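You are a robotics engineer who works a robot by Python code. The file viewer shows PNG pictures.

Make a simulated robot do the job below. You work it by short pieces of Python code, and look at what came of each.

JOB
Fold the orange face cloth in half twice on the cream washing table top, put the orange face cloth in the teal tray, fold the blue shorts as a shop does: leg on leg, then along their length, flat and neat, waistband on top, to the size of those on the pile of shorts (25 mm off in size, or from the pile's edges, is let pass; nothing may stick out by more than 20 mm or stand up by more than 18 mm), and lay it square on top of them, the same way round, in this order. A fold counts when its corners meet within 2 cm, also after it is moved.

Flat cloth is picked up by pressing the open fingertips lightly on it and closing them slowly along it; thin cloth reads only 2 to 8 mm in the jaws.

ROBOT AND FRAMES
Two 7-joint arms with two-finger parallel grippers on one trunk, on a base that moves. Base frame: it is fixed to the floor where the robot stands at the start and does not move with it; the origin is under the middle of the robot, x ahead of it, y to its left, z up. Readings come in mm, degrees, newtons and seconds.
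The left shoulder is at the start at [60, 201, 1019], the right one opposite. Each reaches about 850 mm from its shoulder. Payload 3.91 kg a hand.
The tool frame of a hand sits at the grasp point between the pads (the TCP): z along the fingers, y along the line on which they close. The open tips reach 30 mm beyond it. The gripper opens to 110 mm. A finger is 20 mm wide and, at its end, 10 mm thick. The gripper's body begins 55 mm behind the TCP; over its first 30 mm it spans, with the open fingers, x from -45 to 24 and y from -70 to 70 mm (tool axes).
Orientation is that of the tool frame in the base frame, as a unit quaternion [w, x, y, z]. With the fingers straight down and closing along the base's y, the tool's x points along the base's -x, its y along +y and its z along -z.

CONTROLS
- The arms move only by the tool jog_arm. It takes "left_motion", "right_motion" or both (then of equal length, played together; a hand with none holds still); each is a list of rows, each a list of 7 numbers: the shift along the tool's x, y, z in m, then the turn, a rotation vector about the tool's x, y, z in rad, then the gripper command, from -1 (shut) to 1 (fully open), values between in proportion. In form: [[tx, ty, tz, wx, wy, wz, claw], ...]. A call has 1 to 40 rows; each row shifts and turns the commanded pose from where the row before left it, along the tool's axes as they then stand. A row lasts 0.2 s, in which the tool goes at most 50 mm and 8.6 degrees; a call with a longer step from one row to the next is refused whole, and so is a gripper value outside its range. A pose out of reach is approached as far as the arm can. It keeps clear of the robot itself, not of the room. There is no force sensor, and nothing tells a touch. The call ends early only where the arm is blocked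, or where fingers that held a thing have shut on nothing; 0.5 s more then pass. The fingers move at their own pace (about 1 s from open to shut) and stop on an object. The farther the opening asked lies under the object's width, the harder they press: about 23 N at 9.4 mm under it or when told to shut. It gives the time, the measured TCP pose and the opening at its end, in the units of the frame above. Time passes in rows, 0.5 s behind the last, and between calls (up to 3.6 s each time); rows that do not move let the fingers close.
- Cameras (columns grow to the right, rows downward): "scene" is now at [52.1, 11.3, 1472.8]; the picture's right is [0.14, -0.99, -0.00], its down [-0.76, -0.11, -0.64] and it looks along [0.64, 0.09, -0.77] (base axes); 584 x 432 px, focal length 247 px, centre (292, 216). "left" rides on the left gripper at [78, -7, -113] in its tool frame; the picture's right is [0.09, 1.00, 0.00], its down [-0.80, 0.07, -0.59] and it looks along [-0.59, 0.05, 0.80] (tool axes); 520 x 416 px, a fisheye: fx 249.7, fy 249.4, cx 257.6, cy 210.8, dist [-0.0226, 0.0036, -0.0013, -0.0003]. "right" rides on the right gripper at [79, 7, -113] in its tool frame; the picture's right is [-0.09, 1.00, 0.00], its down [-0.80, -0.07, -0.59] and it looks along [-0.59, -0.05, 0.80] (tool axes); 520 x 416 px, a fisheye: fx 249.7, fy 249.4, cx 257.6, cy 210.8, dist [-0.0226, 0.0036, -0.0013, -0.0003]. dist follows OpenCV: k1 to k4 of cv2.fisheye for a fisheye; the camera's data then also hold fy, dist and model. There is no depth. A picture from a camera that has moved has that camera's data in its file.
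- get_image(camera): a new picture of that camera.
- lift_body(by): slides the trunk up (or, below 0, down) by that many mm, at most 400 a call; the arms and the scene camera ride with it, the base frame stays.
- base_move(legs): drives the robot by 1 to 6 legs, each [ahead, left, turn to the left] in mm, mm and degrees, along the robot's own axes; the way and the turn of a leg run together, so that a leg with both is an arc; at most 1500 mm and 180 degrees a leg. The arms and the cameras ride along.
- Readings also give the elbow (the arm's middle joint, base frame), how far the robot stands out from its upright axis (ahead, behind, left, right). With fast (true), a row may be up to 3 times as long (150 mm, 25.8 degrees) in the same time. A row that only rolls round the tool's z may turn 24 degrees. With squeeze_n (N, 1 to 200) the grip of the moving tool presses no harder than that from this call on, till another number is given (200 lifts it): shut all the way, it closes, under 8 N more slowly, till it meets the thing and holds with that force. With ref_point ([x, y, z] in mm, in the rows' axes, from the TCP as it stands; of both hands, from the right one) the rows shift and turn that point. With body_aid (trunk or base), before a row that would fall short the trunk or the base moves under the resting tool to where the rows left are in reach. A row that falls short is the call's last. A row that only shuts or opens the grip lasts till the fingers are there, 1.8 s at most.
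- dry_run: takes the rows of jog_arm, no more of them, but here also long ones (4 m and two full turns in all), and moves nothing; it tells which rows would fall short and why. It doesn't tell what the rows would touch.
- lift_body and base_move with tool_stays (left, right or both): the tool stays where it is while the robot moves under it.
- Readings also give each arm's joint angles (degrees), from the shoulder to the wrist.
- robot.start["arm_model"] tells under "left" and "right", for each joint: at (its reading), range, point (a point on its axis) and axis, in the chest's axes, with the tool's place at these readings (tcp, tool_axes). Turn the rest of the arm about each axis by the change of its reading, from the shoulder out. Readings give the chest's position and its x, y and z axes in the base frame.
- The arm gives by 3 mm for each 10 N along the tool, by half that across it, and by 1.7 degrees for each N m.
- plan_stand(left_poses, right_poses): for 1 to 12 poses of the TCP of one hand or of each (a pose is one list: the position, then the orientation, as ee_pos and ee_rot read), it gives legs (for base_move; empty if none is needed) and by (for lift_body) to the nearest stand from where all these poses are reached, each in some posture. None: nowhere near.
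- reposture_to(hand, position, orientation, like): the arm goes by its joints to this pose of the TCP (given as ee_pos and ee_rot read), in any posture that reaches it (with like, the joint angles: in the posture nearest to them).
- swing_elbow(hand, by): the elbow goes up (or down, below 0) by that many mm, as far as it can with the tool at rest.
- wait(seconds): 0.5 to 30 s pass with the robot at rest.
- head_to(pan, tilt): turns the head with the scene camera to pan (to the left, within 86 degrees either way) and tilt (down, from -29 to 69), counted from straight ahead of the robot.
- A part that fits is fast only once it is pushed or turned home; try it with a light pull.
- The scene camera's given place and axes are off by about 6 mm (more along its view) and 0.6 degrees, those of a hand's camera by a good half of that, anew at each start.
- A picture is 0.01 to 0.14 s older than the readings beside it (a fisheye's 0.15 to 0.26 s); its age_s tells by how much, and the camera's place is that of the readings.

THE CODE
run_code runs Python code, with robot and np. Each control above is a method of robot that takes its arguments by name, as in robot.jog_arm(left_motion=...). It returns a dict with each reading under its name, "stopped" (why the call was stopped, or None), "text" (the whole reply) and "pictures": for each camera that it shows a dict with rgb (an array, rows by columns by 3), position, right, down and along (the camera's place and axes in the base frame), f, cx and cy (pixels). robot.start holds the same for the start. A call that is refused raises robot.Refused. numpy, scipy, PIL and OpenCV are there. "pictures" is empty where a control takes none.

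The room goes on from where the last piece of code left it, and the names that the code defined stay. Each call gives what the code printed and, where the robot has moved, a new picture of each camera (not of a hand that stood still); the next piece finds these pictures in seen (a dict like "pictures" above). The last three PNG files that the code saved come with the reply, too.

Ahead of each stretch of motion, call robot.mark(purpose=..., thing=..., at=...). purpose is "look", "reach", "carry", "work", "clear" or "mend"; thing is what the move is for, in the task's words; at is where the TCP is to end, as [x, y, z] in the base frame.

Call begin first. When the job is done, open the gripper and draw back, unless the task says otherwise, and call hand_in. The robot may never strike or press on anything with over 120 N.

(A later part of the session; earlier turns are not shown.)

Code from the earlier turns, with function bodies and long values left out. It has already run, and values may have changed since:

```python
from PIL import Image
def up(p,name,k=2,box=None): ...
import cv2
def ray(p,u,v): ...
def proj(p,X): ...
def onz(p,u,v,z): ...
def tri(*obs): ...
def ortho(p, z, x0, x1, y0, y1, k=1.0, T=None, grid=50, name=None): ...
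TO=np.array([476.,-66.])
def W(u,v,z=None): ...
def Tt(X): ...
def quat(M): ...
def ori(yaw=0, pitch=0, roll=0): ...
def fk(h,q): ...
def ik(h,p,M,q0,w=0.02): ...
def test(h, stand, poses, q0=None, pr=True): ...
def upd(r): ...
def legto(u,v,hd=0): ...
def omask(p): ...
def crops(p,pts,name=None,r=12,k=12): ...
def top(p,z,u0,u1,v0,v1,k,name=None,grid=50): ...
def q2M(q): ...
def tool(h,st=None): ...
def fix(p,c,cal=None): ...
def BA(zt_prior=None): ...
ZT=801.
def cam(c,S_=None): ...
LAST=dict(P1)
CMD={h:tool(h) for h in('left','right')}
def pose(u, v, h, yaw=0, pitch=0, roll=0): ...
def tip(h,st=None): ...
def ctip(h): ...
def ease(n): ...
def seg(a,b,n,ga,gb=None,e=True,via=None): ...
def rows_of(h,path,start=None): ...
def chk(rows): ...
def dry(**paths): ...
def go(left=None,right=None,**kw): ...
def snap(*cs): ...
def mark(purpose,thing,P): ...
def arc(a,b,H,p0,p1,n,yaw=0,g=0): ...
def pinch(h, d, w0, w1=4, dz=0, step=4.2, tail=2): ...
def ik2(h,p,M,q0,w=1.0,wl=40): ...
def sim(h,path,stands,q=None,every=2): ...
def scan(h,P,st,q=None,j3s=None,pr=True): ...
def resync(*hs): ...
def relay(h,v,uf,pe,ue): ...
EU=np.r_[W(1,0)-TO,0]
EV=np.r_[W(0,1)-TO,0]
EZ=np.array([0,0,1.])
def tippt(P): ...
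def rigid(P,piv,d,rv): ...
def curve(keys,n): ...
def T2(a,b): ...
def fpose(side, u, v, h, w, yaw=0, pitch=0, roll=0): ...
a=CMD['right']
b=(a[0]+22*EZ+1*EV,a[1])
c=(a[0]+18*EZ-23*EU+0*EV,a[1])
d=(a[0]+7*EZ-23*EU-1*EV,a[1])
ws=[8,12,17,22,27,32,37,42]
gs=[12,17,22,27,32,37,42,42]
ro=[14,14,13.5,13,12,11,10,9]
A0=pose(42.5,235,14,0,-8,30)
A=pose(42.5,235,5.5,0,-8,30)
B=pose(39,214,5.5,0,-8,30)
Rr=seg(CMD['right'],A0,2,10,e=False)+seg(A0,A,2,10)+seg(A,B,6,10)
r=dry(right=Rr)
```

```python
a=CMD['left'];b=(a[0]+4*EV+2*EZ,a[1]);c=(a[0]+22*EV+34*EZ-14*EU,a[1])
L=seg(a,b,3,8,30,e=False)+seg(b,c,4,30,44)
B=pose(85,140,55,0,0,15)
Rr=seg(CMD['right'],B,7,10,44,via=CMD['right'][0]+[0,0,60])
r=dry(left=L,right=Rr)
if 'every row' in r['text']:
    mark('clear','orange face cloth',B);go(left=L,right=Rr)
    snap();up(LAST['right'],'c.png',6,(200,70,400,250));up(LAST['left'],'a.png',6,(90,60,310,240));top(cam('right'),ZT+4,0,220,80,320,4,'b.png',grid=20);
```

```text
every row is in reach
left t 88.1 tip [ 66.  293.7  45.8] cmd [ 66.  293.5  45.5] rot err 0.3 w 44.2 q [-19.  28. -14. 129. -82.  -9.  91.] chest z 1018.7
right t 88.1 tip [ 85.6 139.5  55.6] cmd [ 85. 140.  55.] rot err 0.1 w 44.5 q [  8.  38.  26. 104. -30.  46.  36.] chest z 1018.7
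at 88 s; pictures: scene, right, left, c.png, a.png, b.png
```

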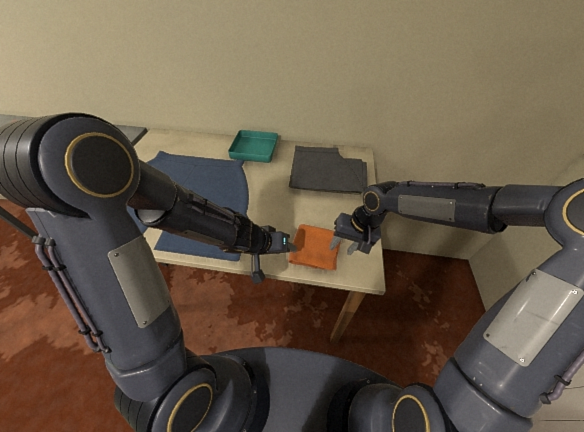

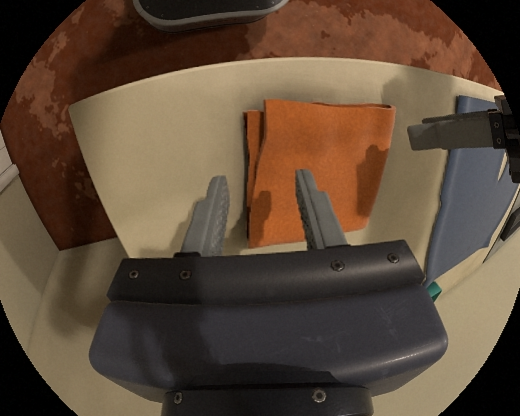

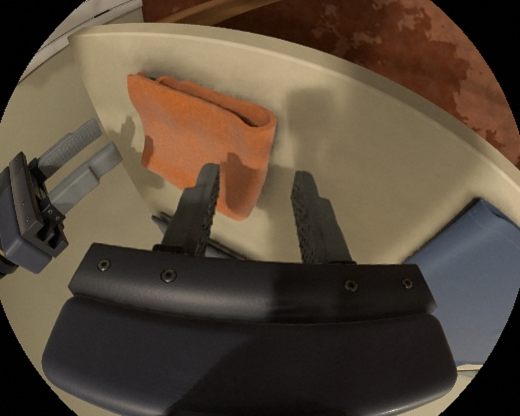

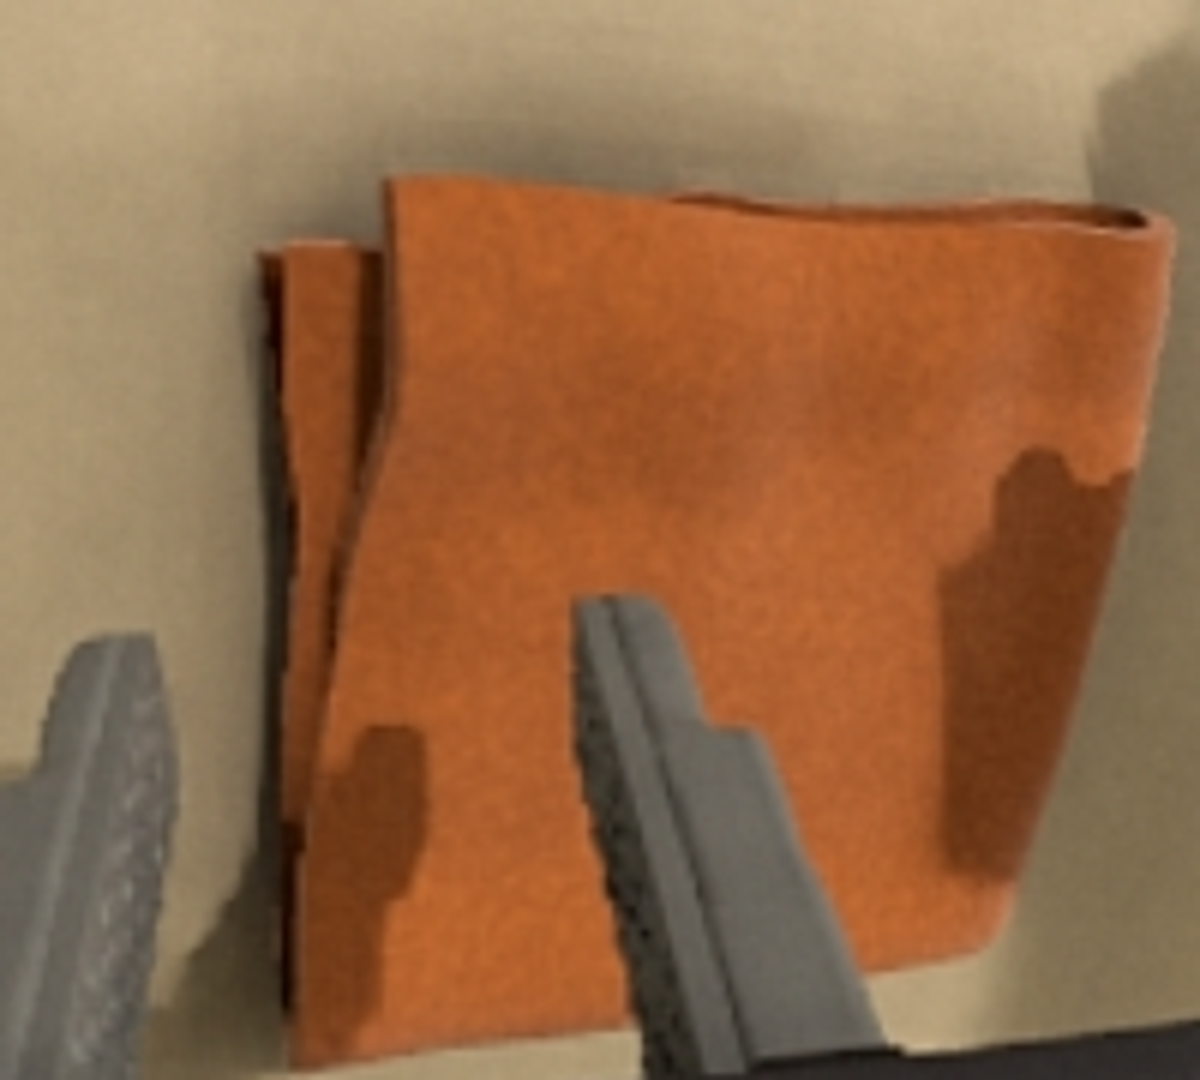

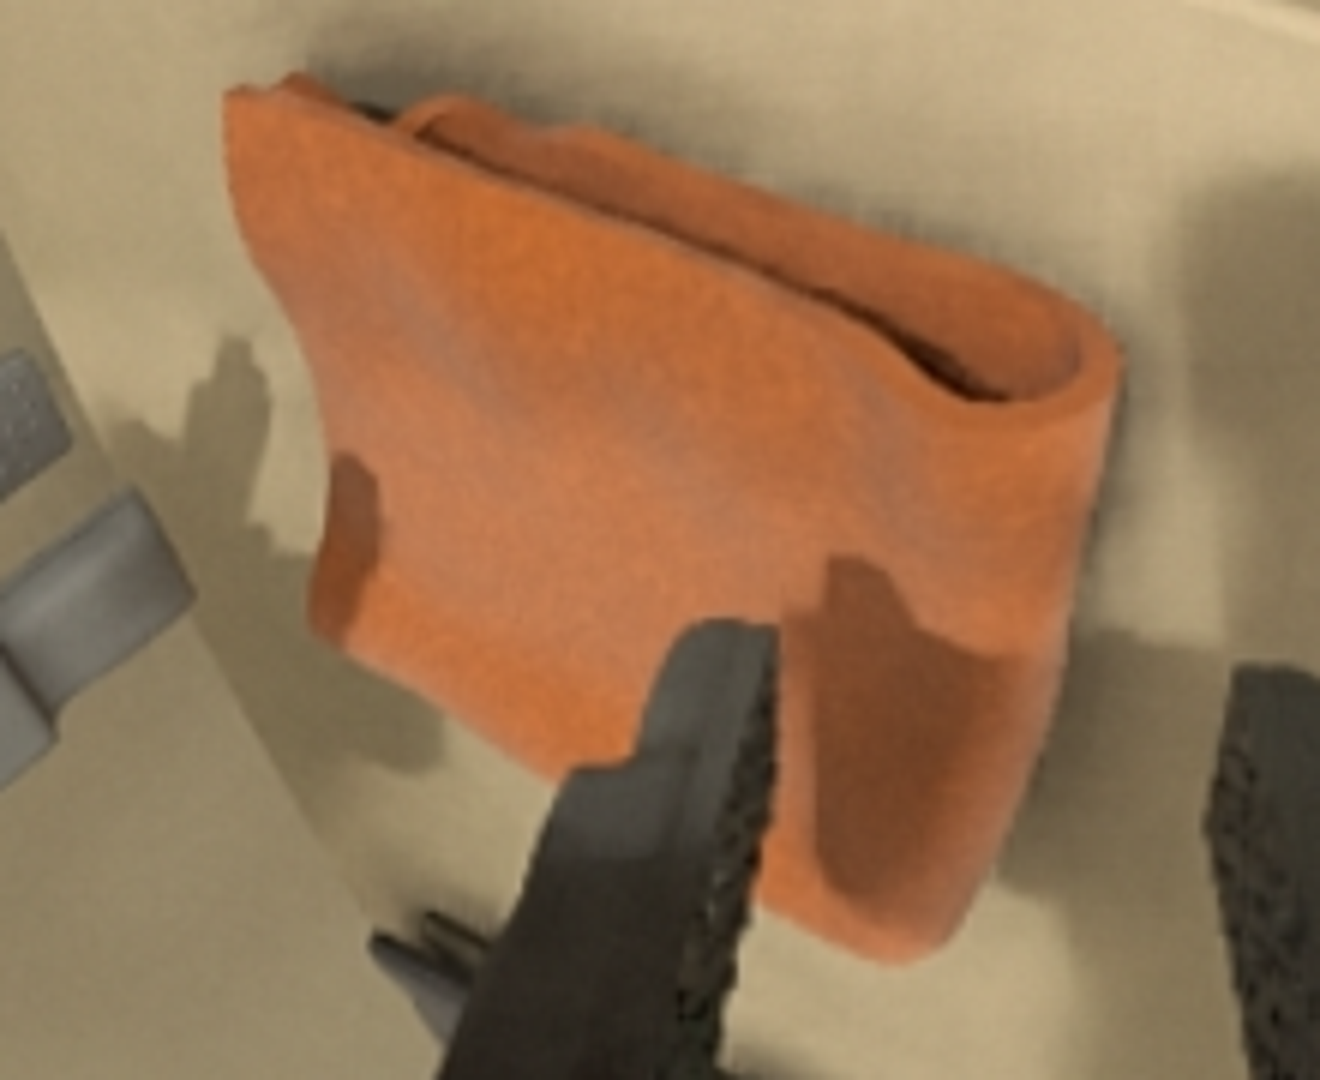

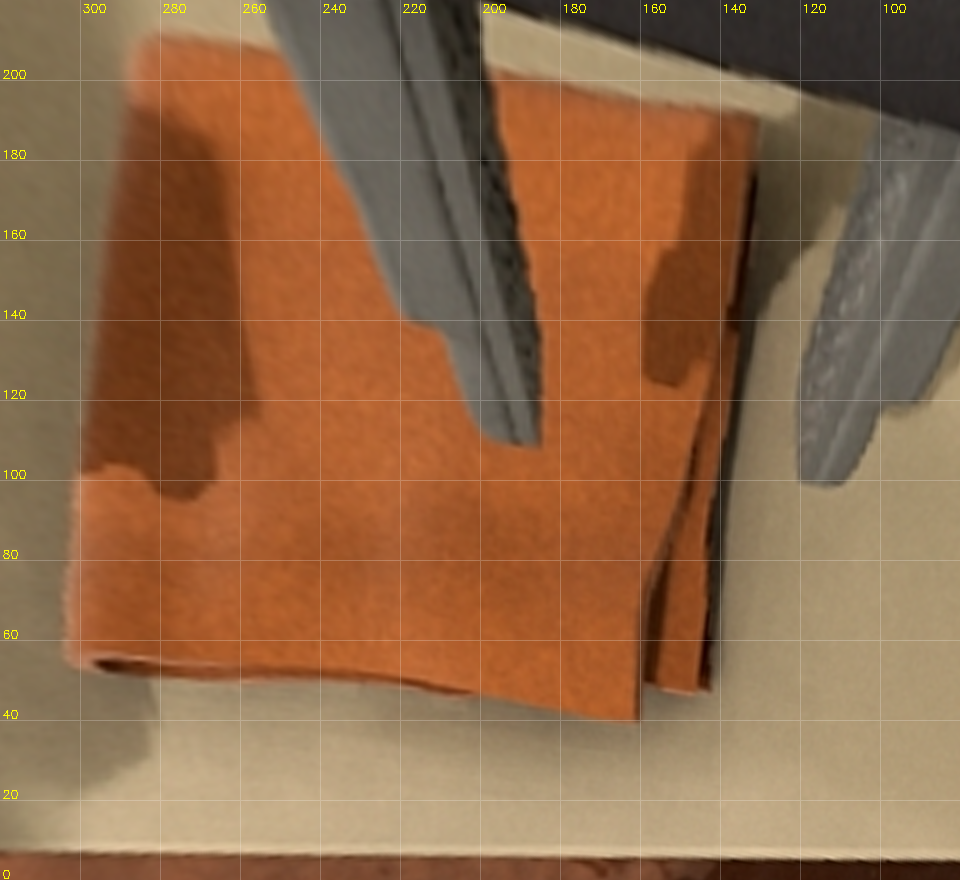

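```python
B=pose(45,235,38,-22,62,0)
L=seg(CMD['left'],B,9,44,70)
r=dry(left=L)
print(Tt(B[0]+B[1]@[78,-7,-113])-[0,0,ZT],Tt(B[0]+B[1]@[0,0,-205])-[0,0,ZT])
if 'every row' in r['text']:
    mark('look','orange face cloth',B);go(left=L)
    snap();up(LAST['right'],'c.png',6,(200,70,400,250));up(LAST['left'],'a.png',6,(120,100,340,240))
```

```text
every row is in reach
[-108.6  289.5   44.7] [-147.4  312.7  156.7]
left t 91.1 tip [ 44.4 234.5  37.8] cmd [ 45. 235.  38.] rot err 0.2 w 68.2 q [-69.  68. -42. 145.   4. -66.  28.] chest z 1019.0
at 91 s; pictures: scene, left, c.png, a.png
```

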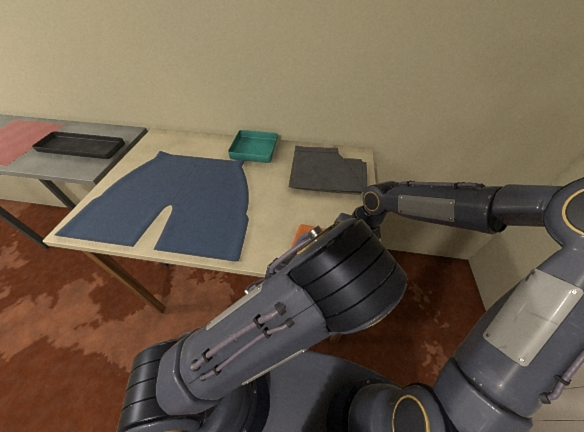

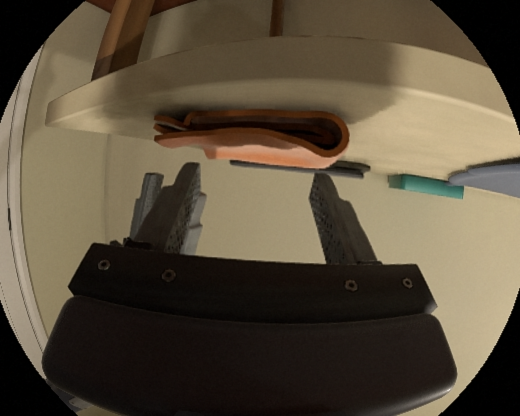

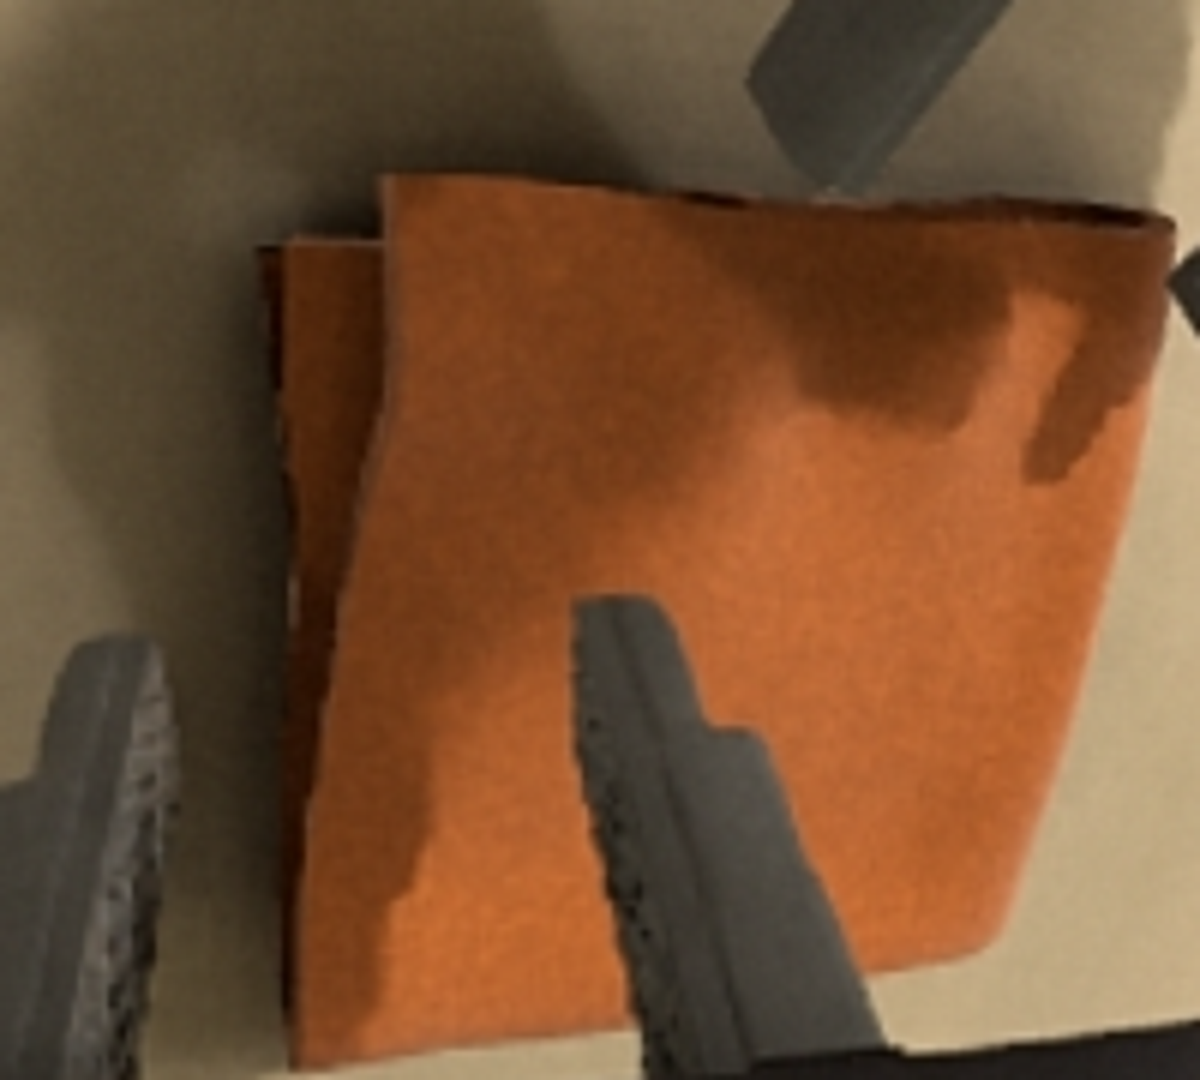

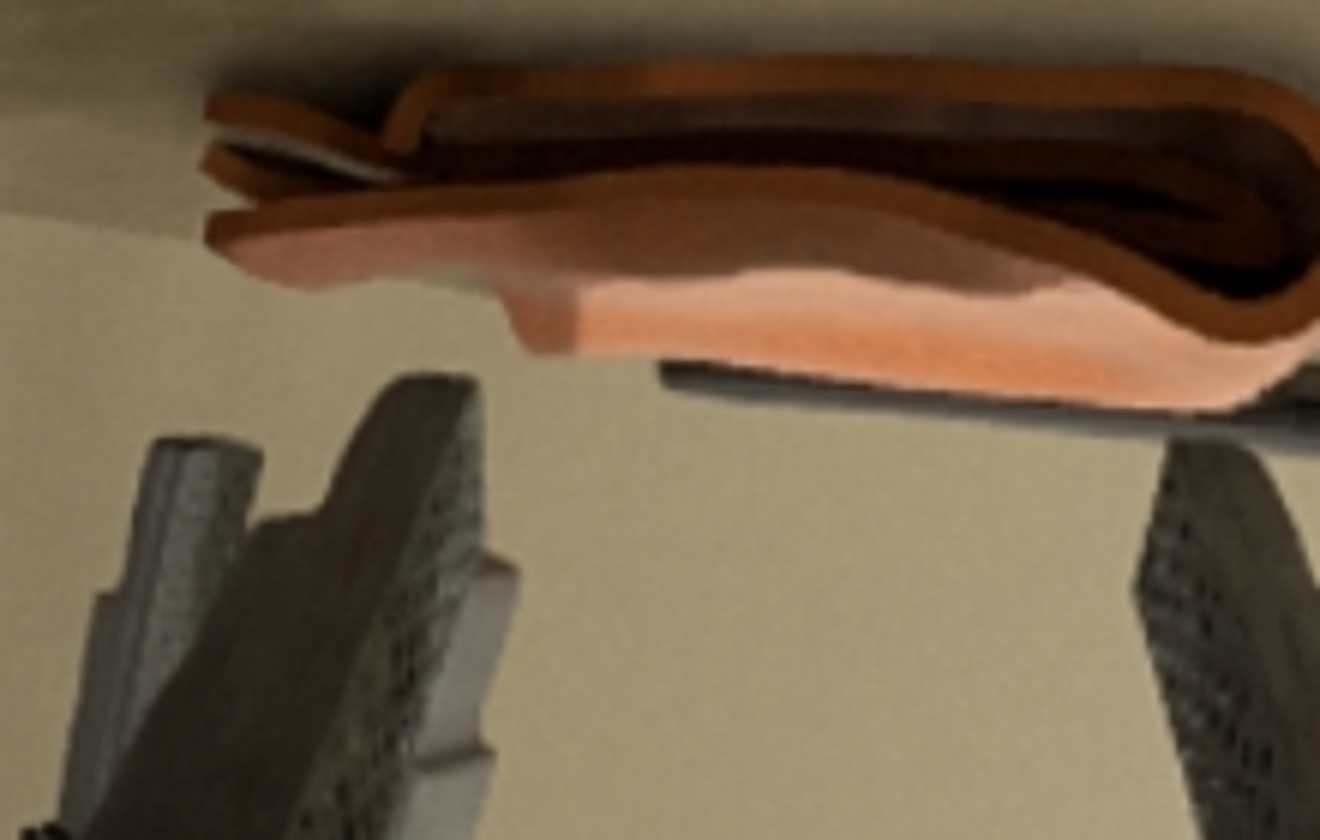

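```python
def side(p,u,v0,v1,h0,h1,k,name=None,grid=10,gain=1.6,axis='u'):
    H=int((h1-h0)*k);Wd=int((v1-v0)*k)
    hs=h1-(np.arange(H)+.5)/k;vs=v1-(np.arange(Wd)+.5)/k
    Hh,V=np.meshgrid(hs,vs,indexing='ij')
    Q=np.r_[TO,ZT]+(u*EU+V[...,None]*EV if axis=='u' else u*EV+V[...,None]*EU)+Hh[...,None]*EZ
    uv=proj(p,Q).astype('float32')-.5
    im=cv2.remap(np.ascontiguousarray(p['rgb']).astype('uint8'),uv[...,0],uv[...,1],cv2.INTER_CUBIC)
    im=(255*(im/255.)**(1/gain)).astype('uint8');ov=im.copy()
    for h in np.arange(np.ceil(h0/grid)*grid,h1,grid): r=int((h1-h)*k);cv2.line(ov,(0,r),(Wd,r),(255,255,255),1)
    for v in np.arange(np.ceil(v0/grid)*grid,v1,grid): c=int((v1-v)*k);cv2.line(ov,(c,0),(c,H),(255,255,255),1)
    im=cv2.addWeighted(im,.8,ov,.2,0)
    for h in np.arange(np.ceil(h0/grid)*grid,h1,grid): cv2.putText(im,str(int(h)),(2,int((h1-h)*k)-2),0,.4,(0,0,255),1)
    for v in np.arange(np.ceil(v0/grid)*grid,v1,grid): cv2.putText(im,str(int(v)),(int((v1-v)*k)+2,12),0,.4,(0,0,255),1)
    if name: Image.fromarray(im).save(name)
    return im
side(cam('left'),47,125,305,-10,45,7,'a.png');
cl_,cr_=cam('left'),cam('right')
for n,a,b in[('L2',(207,108),(258,248)),('L3',(203,160),(286,242)),('L4',(207,230),(385,175))]:
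    X,e=tri((cl_,120+a[0]/6,100+a[1]/6),(cr_,200+b[0]/6,70+b[1]/6));print(n,Tt(X)-[0,0,ZT],e)
```

```text
L2 [ 46.7 142.4   2.3] [0.1, 0.1]
L3 [ 44.8 144.7   9.9] [0.1, 0.1]
L4 [ 35.7 155.5  20.8] [0.3, 0.3]
at 91 s; pictures: a.png
```

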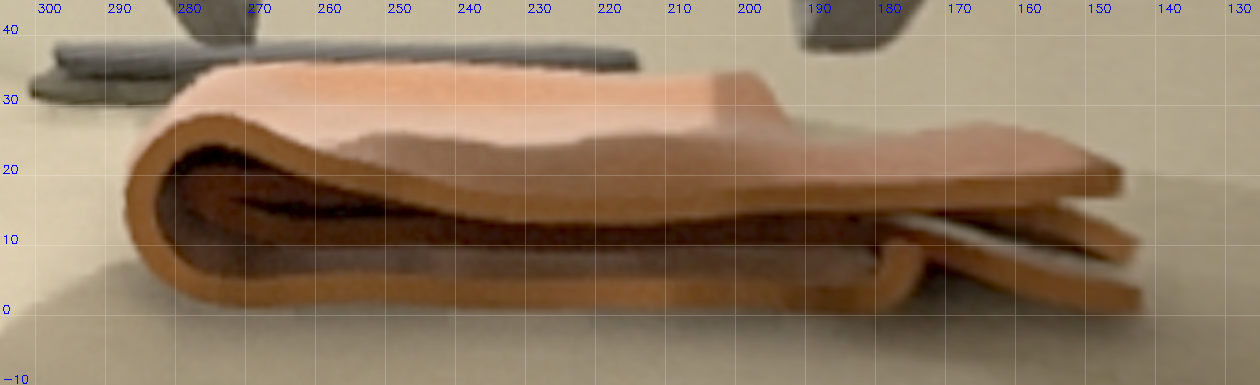

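```python
import time;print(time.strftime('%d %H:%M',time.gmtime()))
B=pose(18,250,44,-22,62,0)
A=pose(75,150,32,81,0,0)
L=seg(CMD['left'],B,5,70);Rr=seg(CMD['right'],A,13,44,38)
r=dry(left=L,right=Rr)
if 'every row' in r['text']:
    mark('mend','orange face cloth',A);go(left=L,right=Rr)
    snap();up(LAST['right'],'c.png',5,(140,60,380,260));top(cam('right'),ZT+8,0,220,80,320,4,'b.png',grid=20);side(cam('left'),47,105,305,-10,65,6,'a.png')
```

```text
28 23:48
Traceback (most recent call last):
  File "code40", line 6, in <module>
    r=dry(left=L,right=Rr)
  File "code12", line 31, in dry
    r=robot.dry_run(**kw);print(r['text']);return r
Refused: give rows for one hand, or as many for the one as for the other
at 91 s; pictures: none, as the robot has not moved
```

```python
def dry(**paths):
    n=max(len(p) for p in paths.values())
    kw={h+'_motion':rows_of(h,p+[p[-1]]*(n-len(p))) for h,p in paths.items()}
    r=robot.dry_run(**kw);print(r['text']);return r
def ok(**paths): return 'every row' in dry(**paths)['text']
Rr=seg(CMD['right'],A,14,44,38)
if ok(left=L,right=Rr):
    mark('mend','orange face cloth',A);go(left=L,right=Rr)
    snap();up(LAST['right'],'c.png',5,(140,60,380,260));top(cam('right'),ZT+8,0,220,80,320,4,'b.png',grid=20);side(cam('left'),47,105,305,-10,65,6,'a.png')
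```

```text
every row is in reach
left t 94.4 tip [ 17.8 249.7  43.5] cmd [ 18. 250.  44.] rot err 0.2 w 68.2 q [-69.  67. -41. 151.   5. -71.  28.] chest z 1018.3
right t 94.4 tip [ 75.4 149.7  32.3] cmd [ 75. 150.  32.] rot err 0.3 w 38.5 q [  4.  47.  34. 102. -52.  59. -21.] chest z 1018.3
at 94 s; pictures: scene, right, left, c.png, b.png, a.png
```

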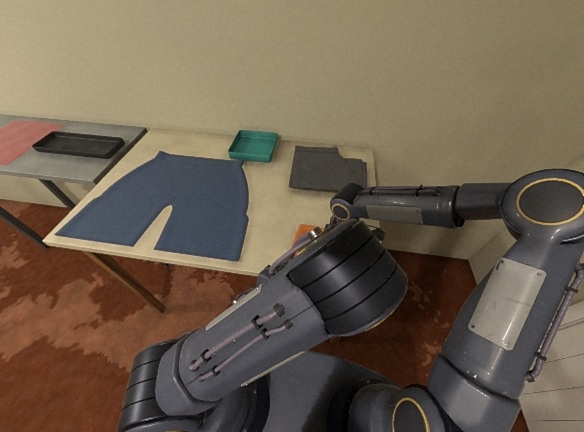

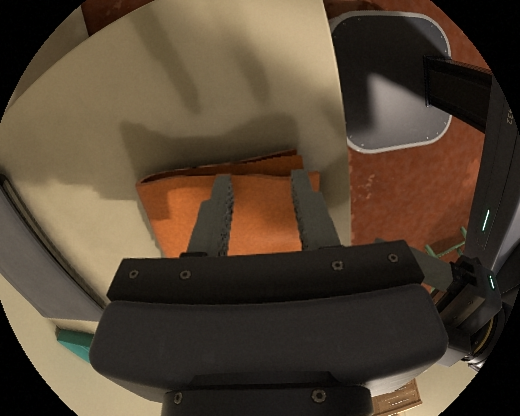

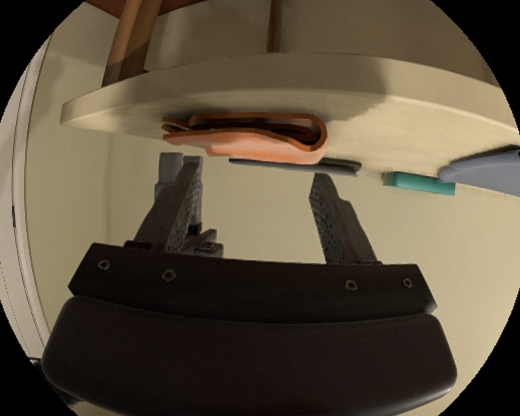

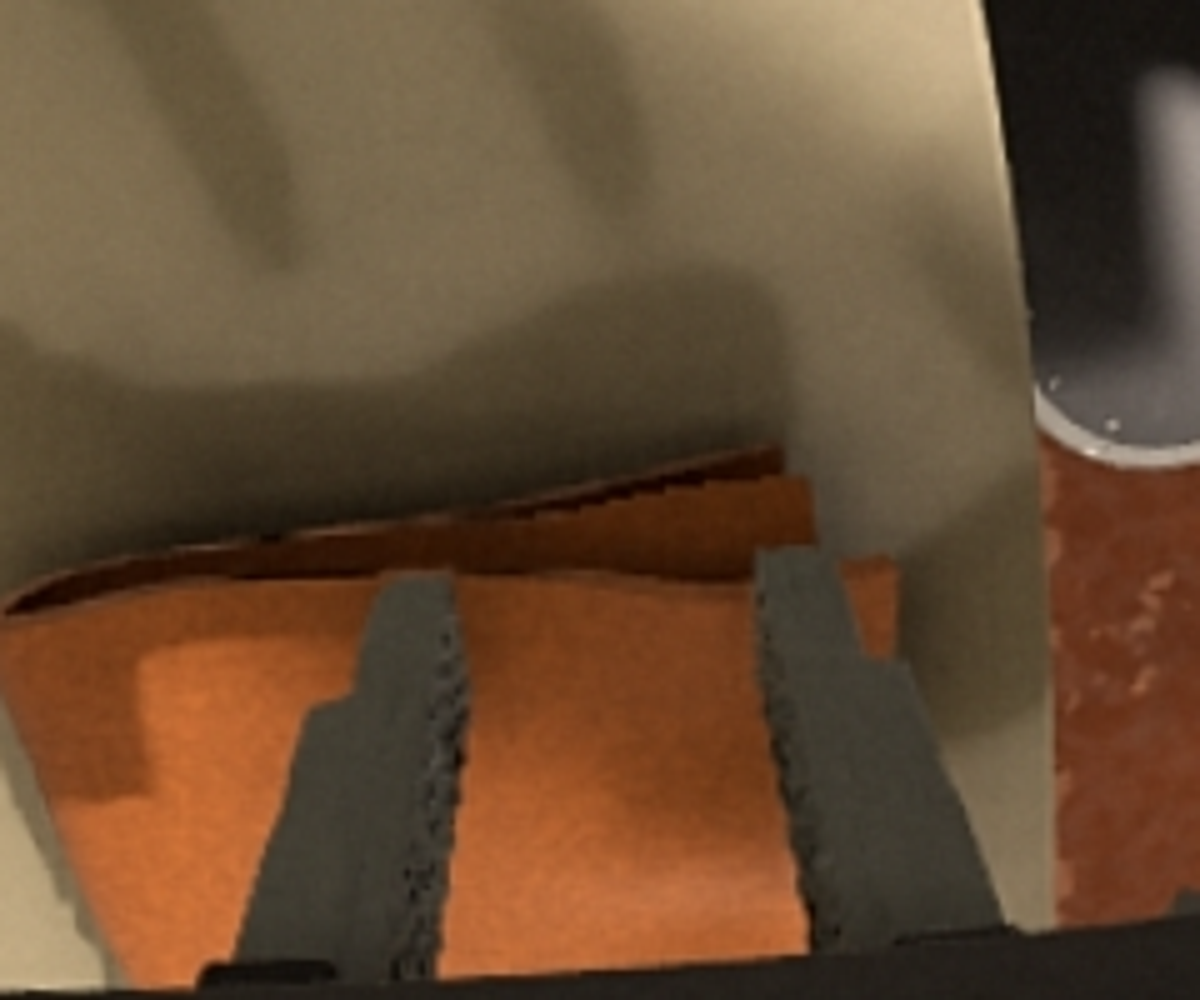

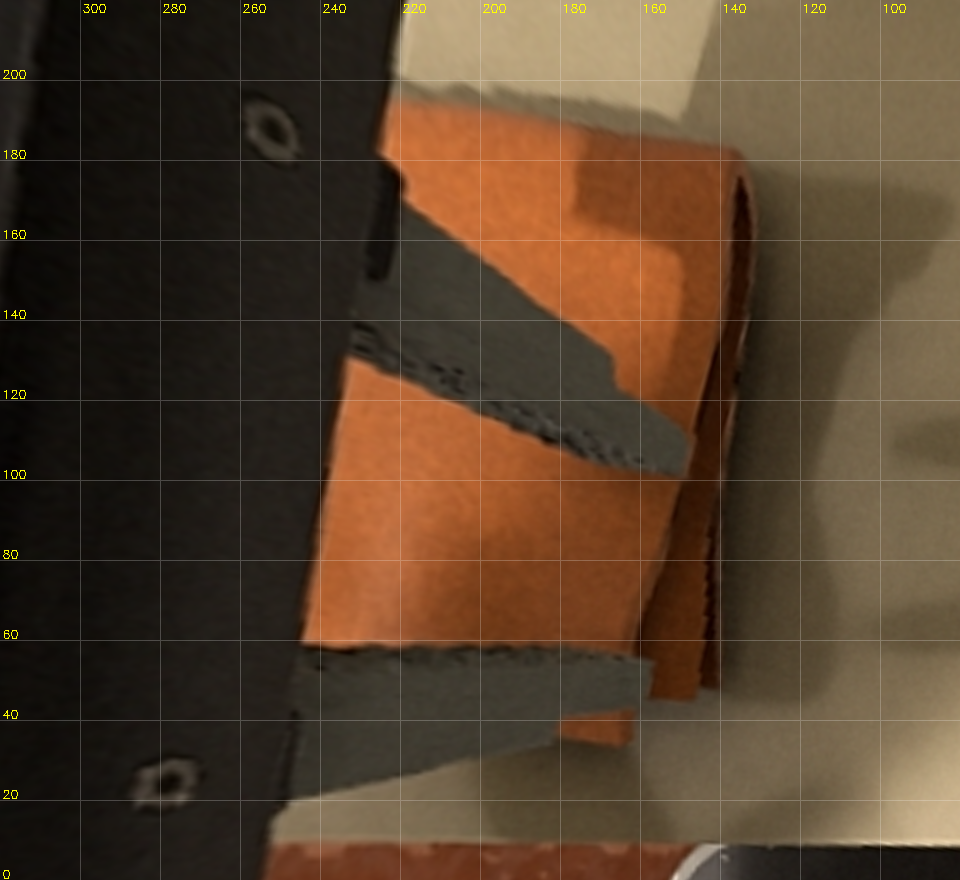

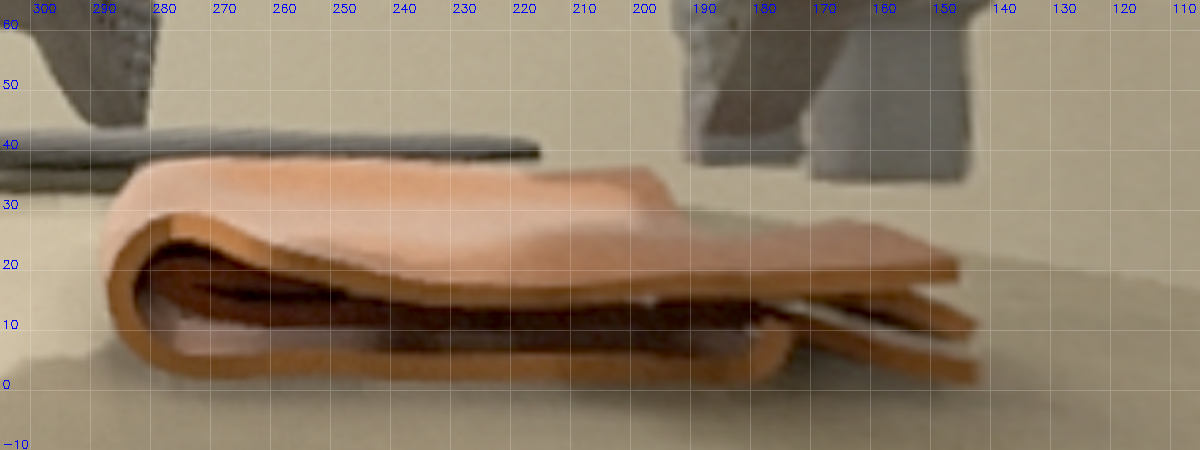

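```python
A=pose(75,150,6.6,81,0,0)
go(right=seg(CMD['right'],A,5,38))
snap('left','right');up(LAST['right'],'c.png',5,(140,60,380,260));side(cam('left'),47,105,305,-10,65,6,'a.png');
```

```text
right t 95.6 tip [ 75.2 150.    9.2] cmd [ 75.  150.    6.6] rot err 0.3 w 38.2 q [  4.  50.  32. 103. -55.  56. -19.] chest z 1018.5
at 96 s; pictures: scene, right, c.png, a.png
```

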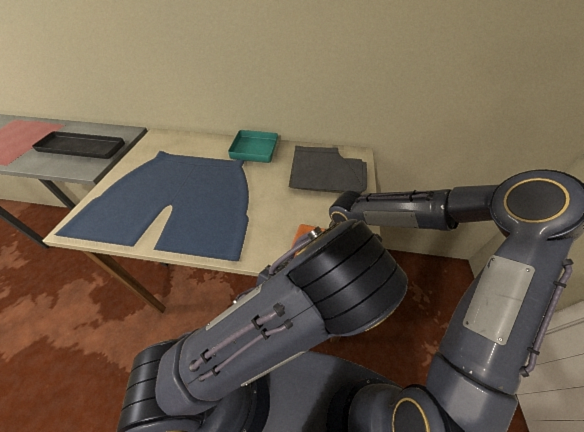

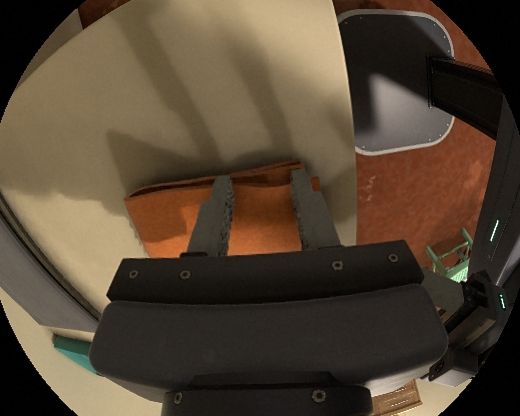

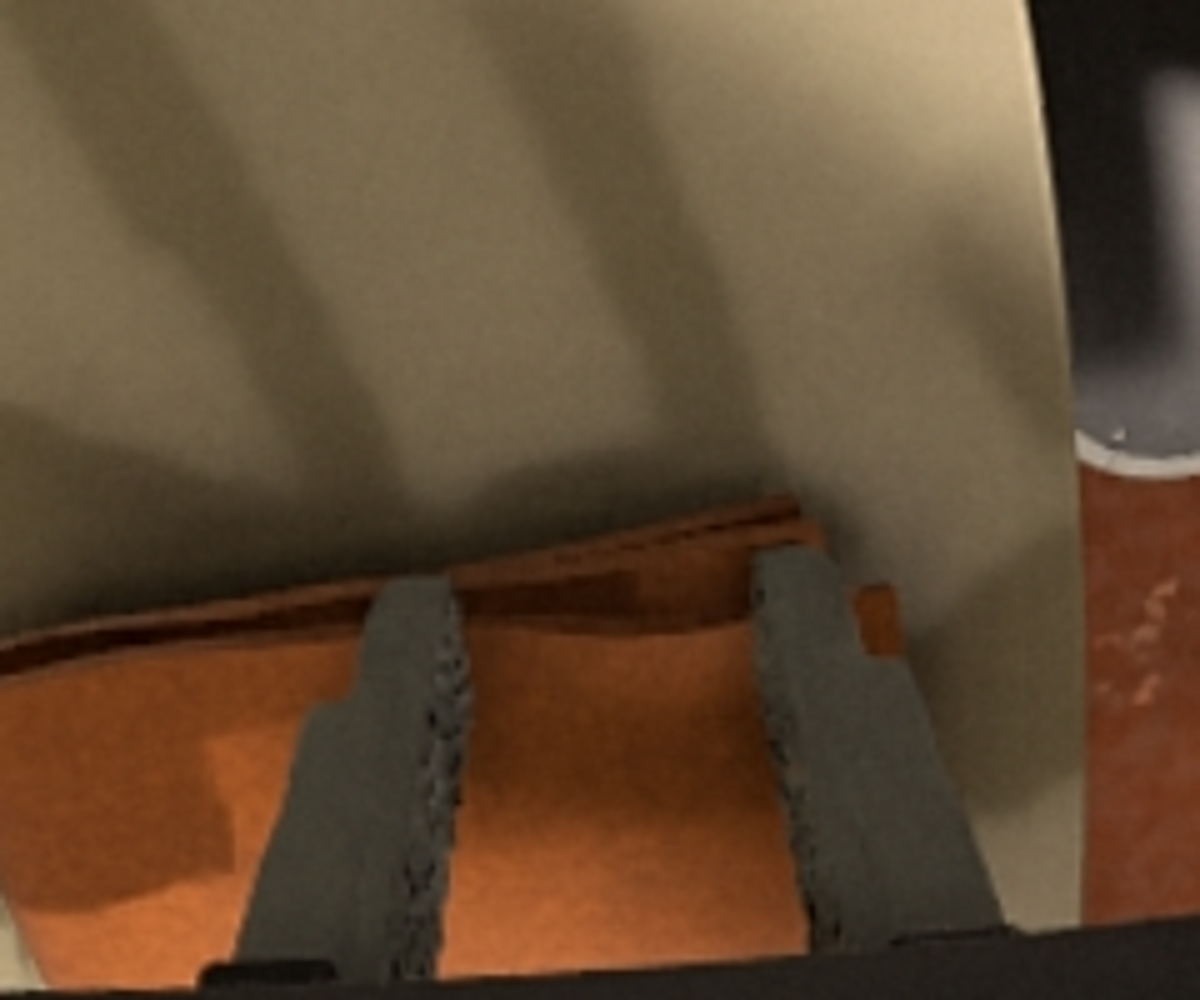

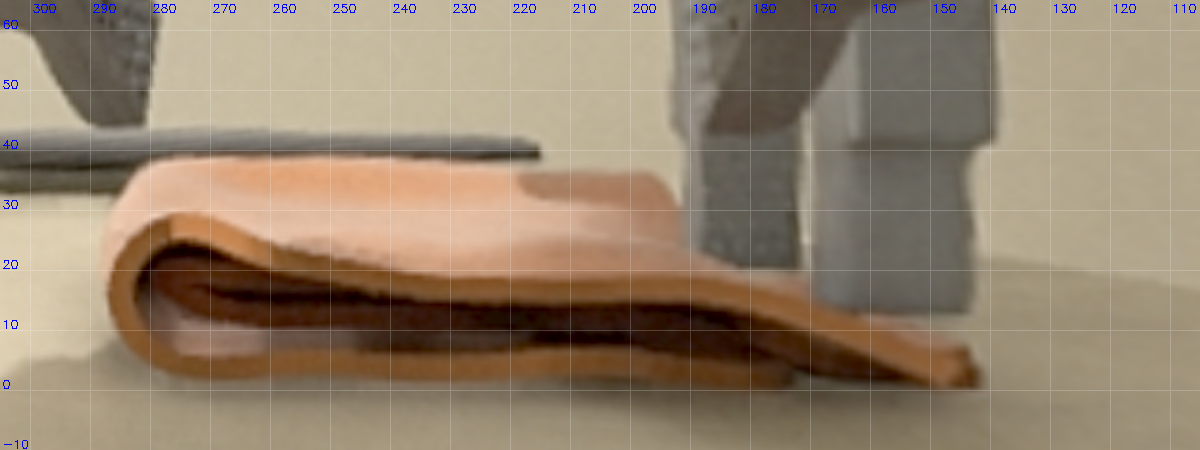

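```python
d=np.array([np.cos(np.radians(-9)),np.sin(np.radians(-9))])*12
go(right=pinch('right',d,38,14,dz=-.3,tail=3))
a=CMD['right'];b=(a[0]+26*EZ+8*EV,a[1])
go(right=seg(a,b,4,0))
snap('left','right');up(LAST['right'],'c.png',5,(140,60,380,260));side(cam('left'),47,105,305,-10,65,6,'a.png');
```

```text
right t 98.2 tip [ 86.2 148.1   8.7] cmd [ 86.9 148.1   6.3] rot err 0.4 w 4.0 q [  5.  51.  33. 101. -56.  58. -20.] chest z 1018.2
right t 99.6 tip [ 86.5 156.   32.9] cmd [ 86.9 156.1  32.3] rot err 0.3 w 3.8 q [  3.  49.  35. 100. -53.  61. -21.] chest z 1018.2
at 100 s; pictures: scene, right, c.png, a.png
```

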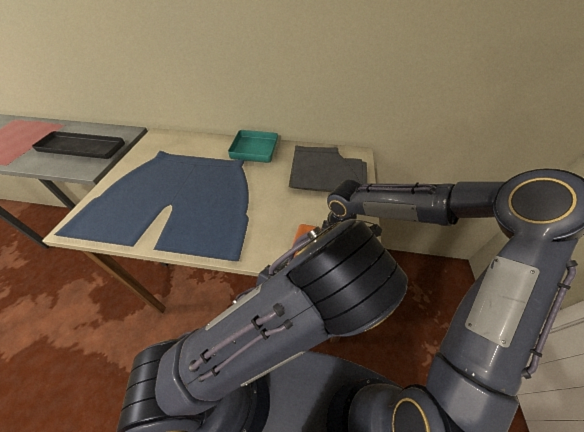

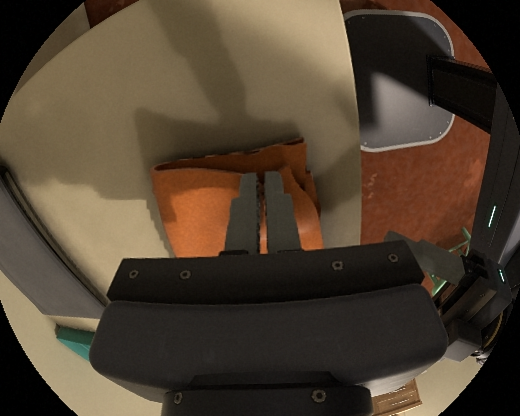

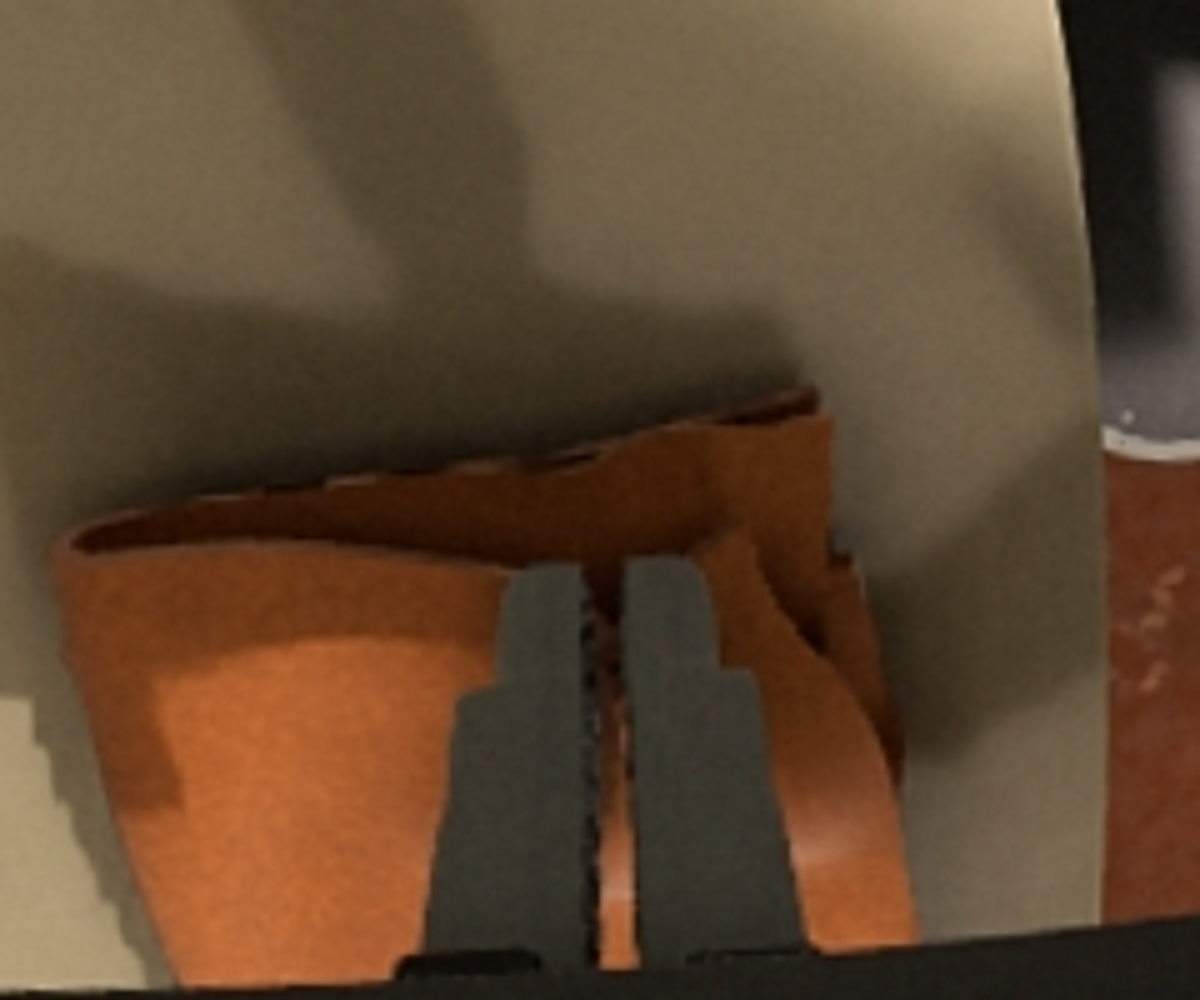

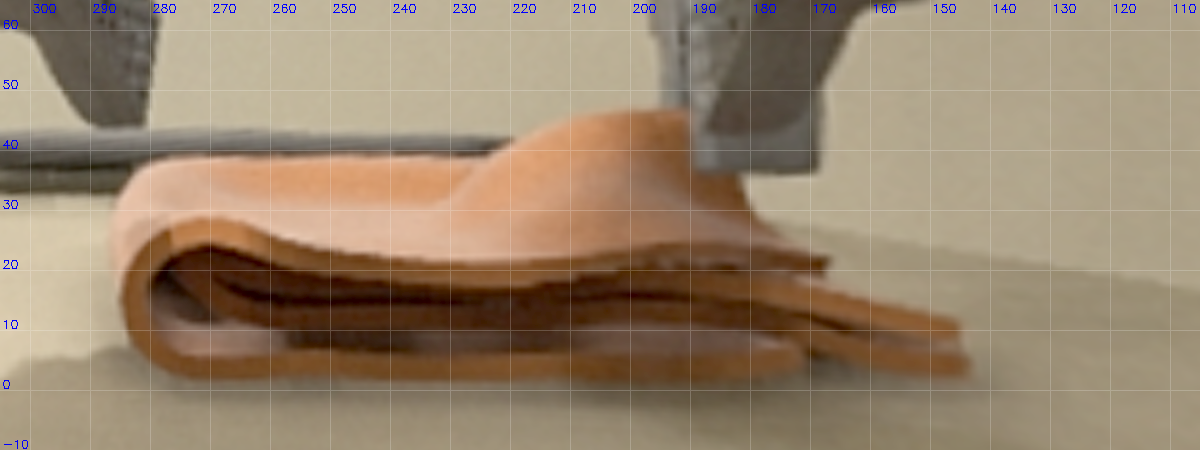

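```python
dv=np.array([np.cos(np.radians(-9)),np.sin(np.radians(-9))])
c0=np.array([92.,139.5])
A=pose(*c0,10.5,81,0,0)
Rr=seg(CMD['right'],A,4,0,via=A[0]+[0,0,16])
for i,g in enumerate([9,14,19,24,29,34,38,38]):
    w=[4,9,14,19,24,29,34,38][i];Rr.append((*pose(*(c0-dv*(w-4)/2),10.5,81,0,0),g))
B=pose(76,152,22,81,0,0)
Rr+=seg(Rr[-1][:2],B,4,38,42,via=Rr[-1][0]+[0,0,16])
mark('mend','orange face cloth',B);go(right=Rr)
snap('left','right');up(LAST['right'],'c.png',5,(140,60,380,260));side(cam('left'),47,105,305,-10,65,6,'a.png');top(cam('right'),ZT+6,0,220,80,320,4,'b.png',grid=20);
```

```text
right t 103.3 tip [ 75.6 151.7  22.6] cmd [ 76. 152.  22.] rot err 0.3 w 41.0 q [  4.  48.  34. 102. -54.  58. -20.] chest z 1018.2
at 103 s; pictures: scene, right, c.png, a.png, b.png
```

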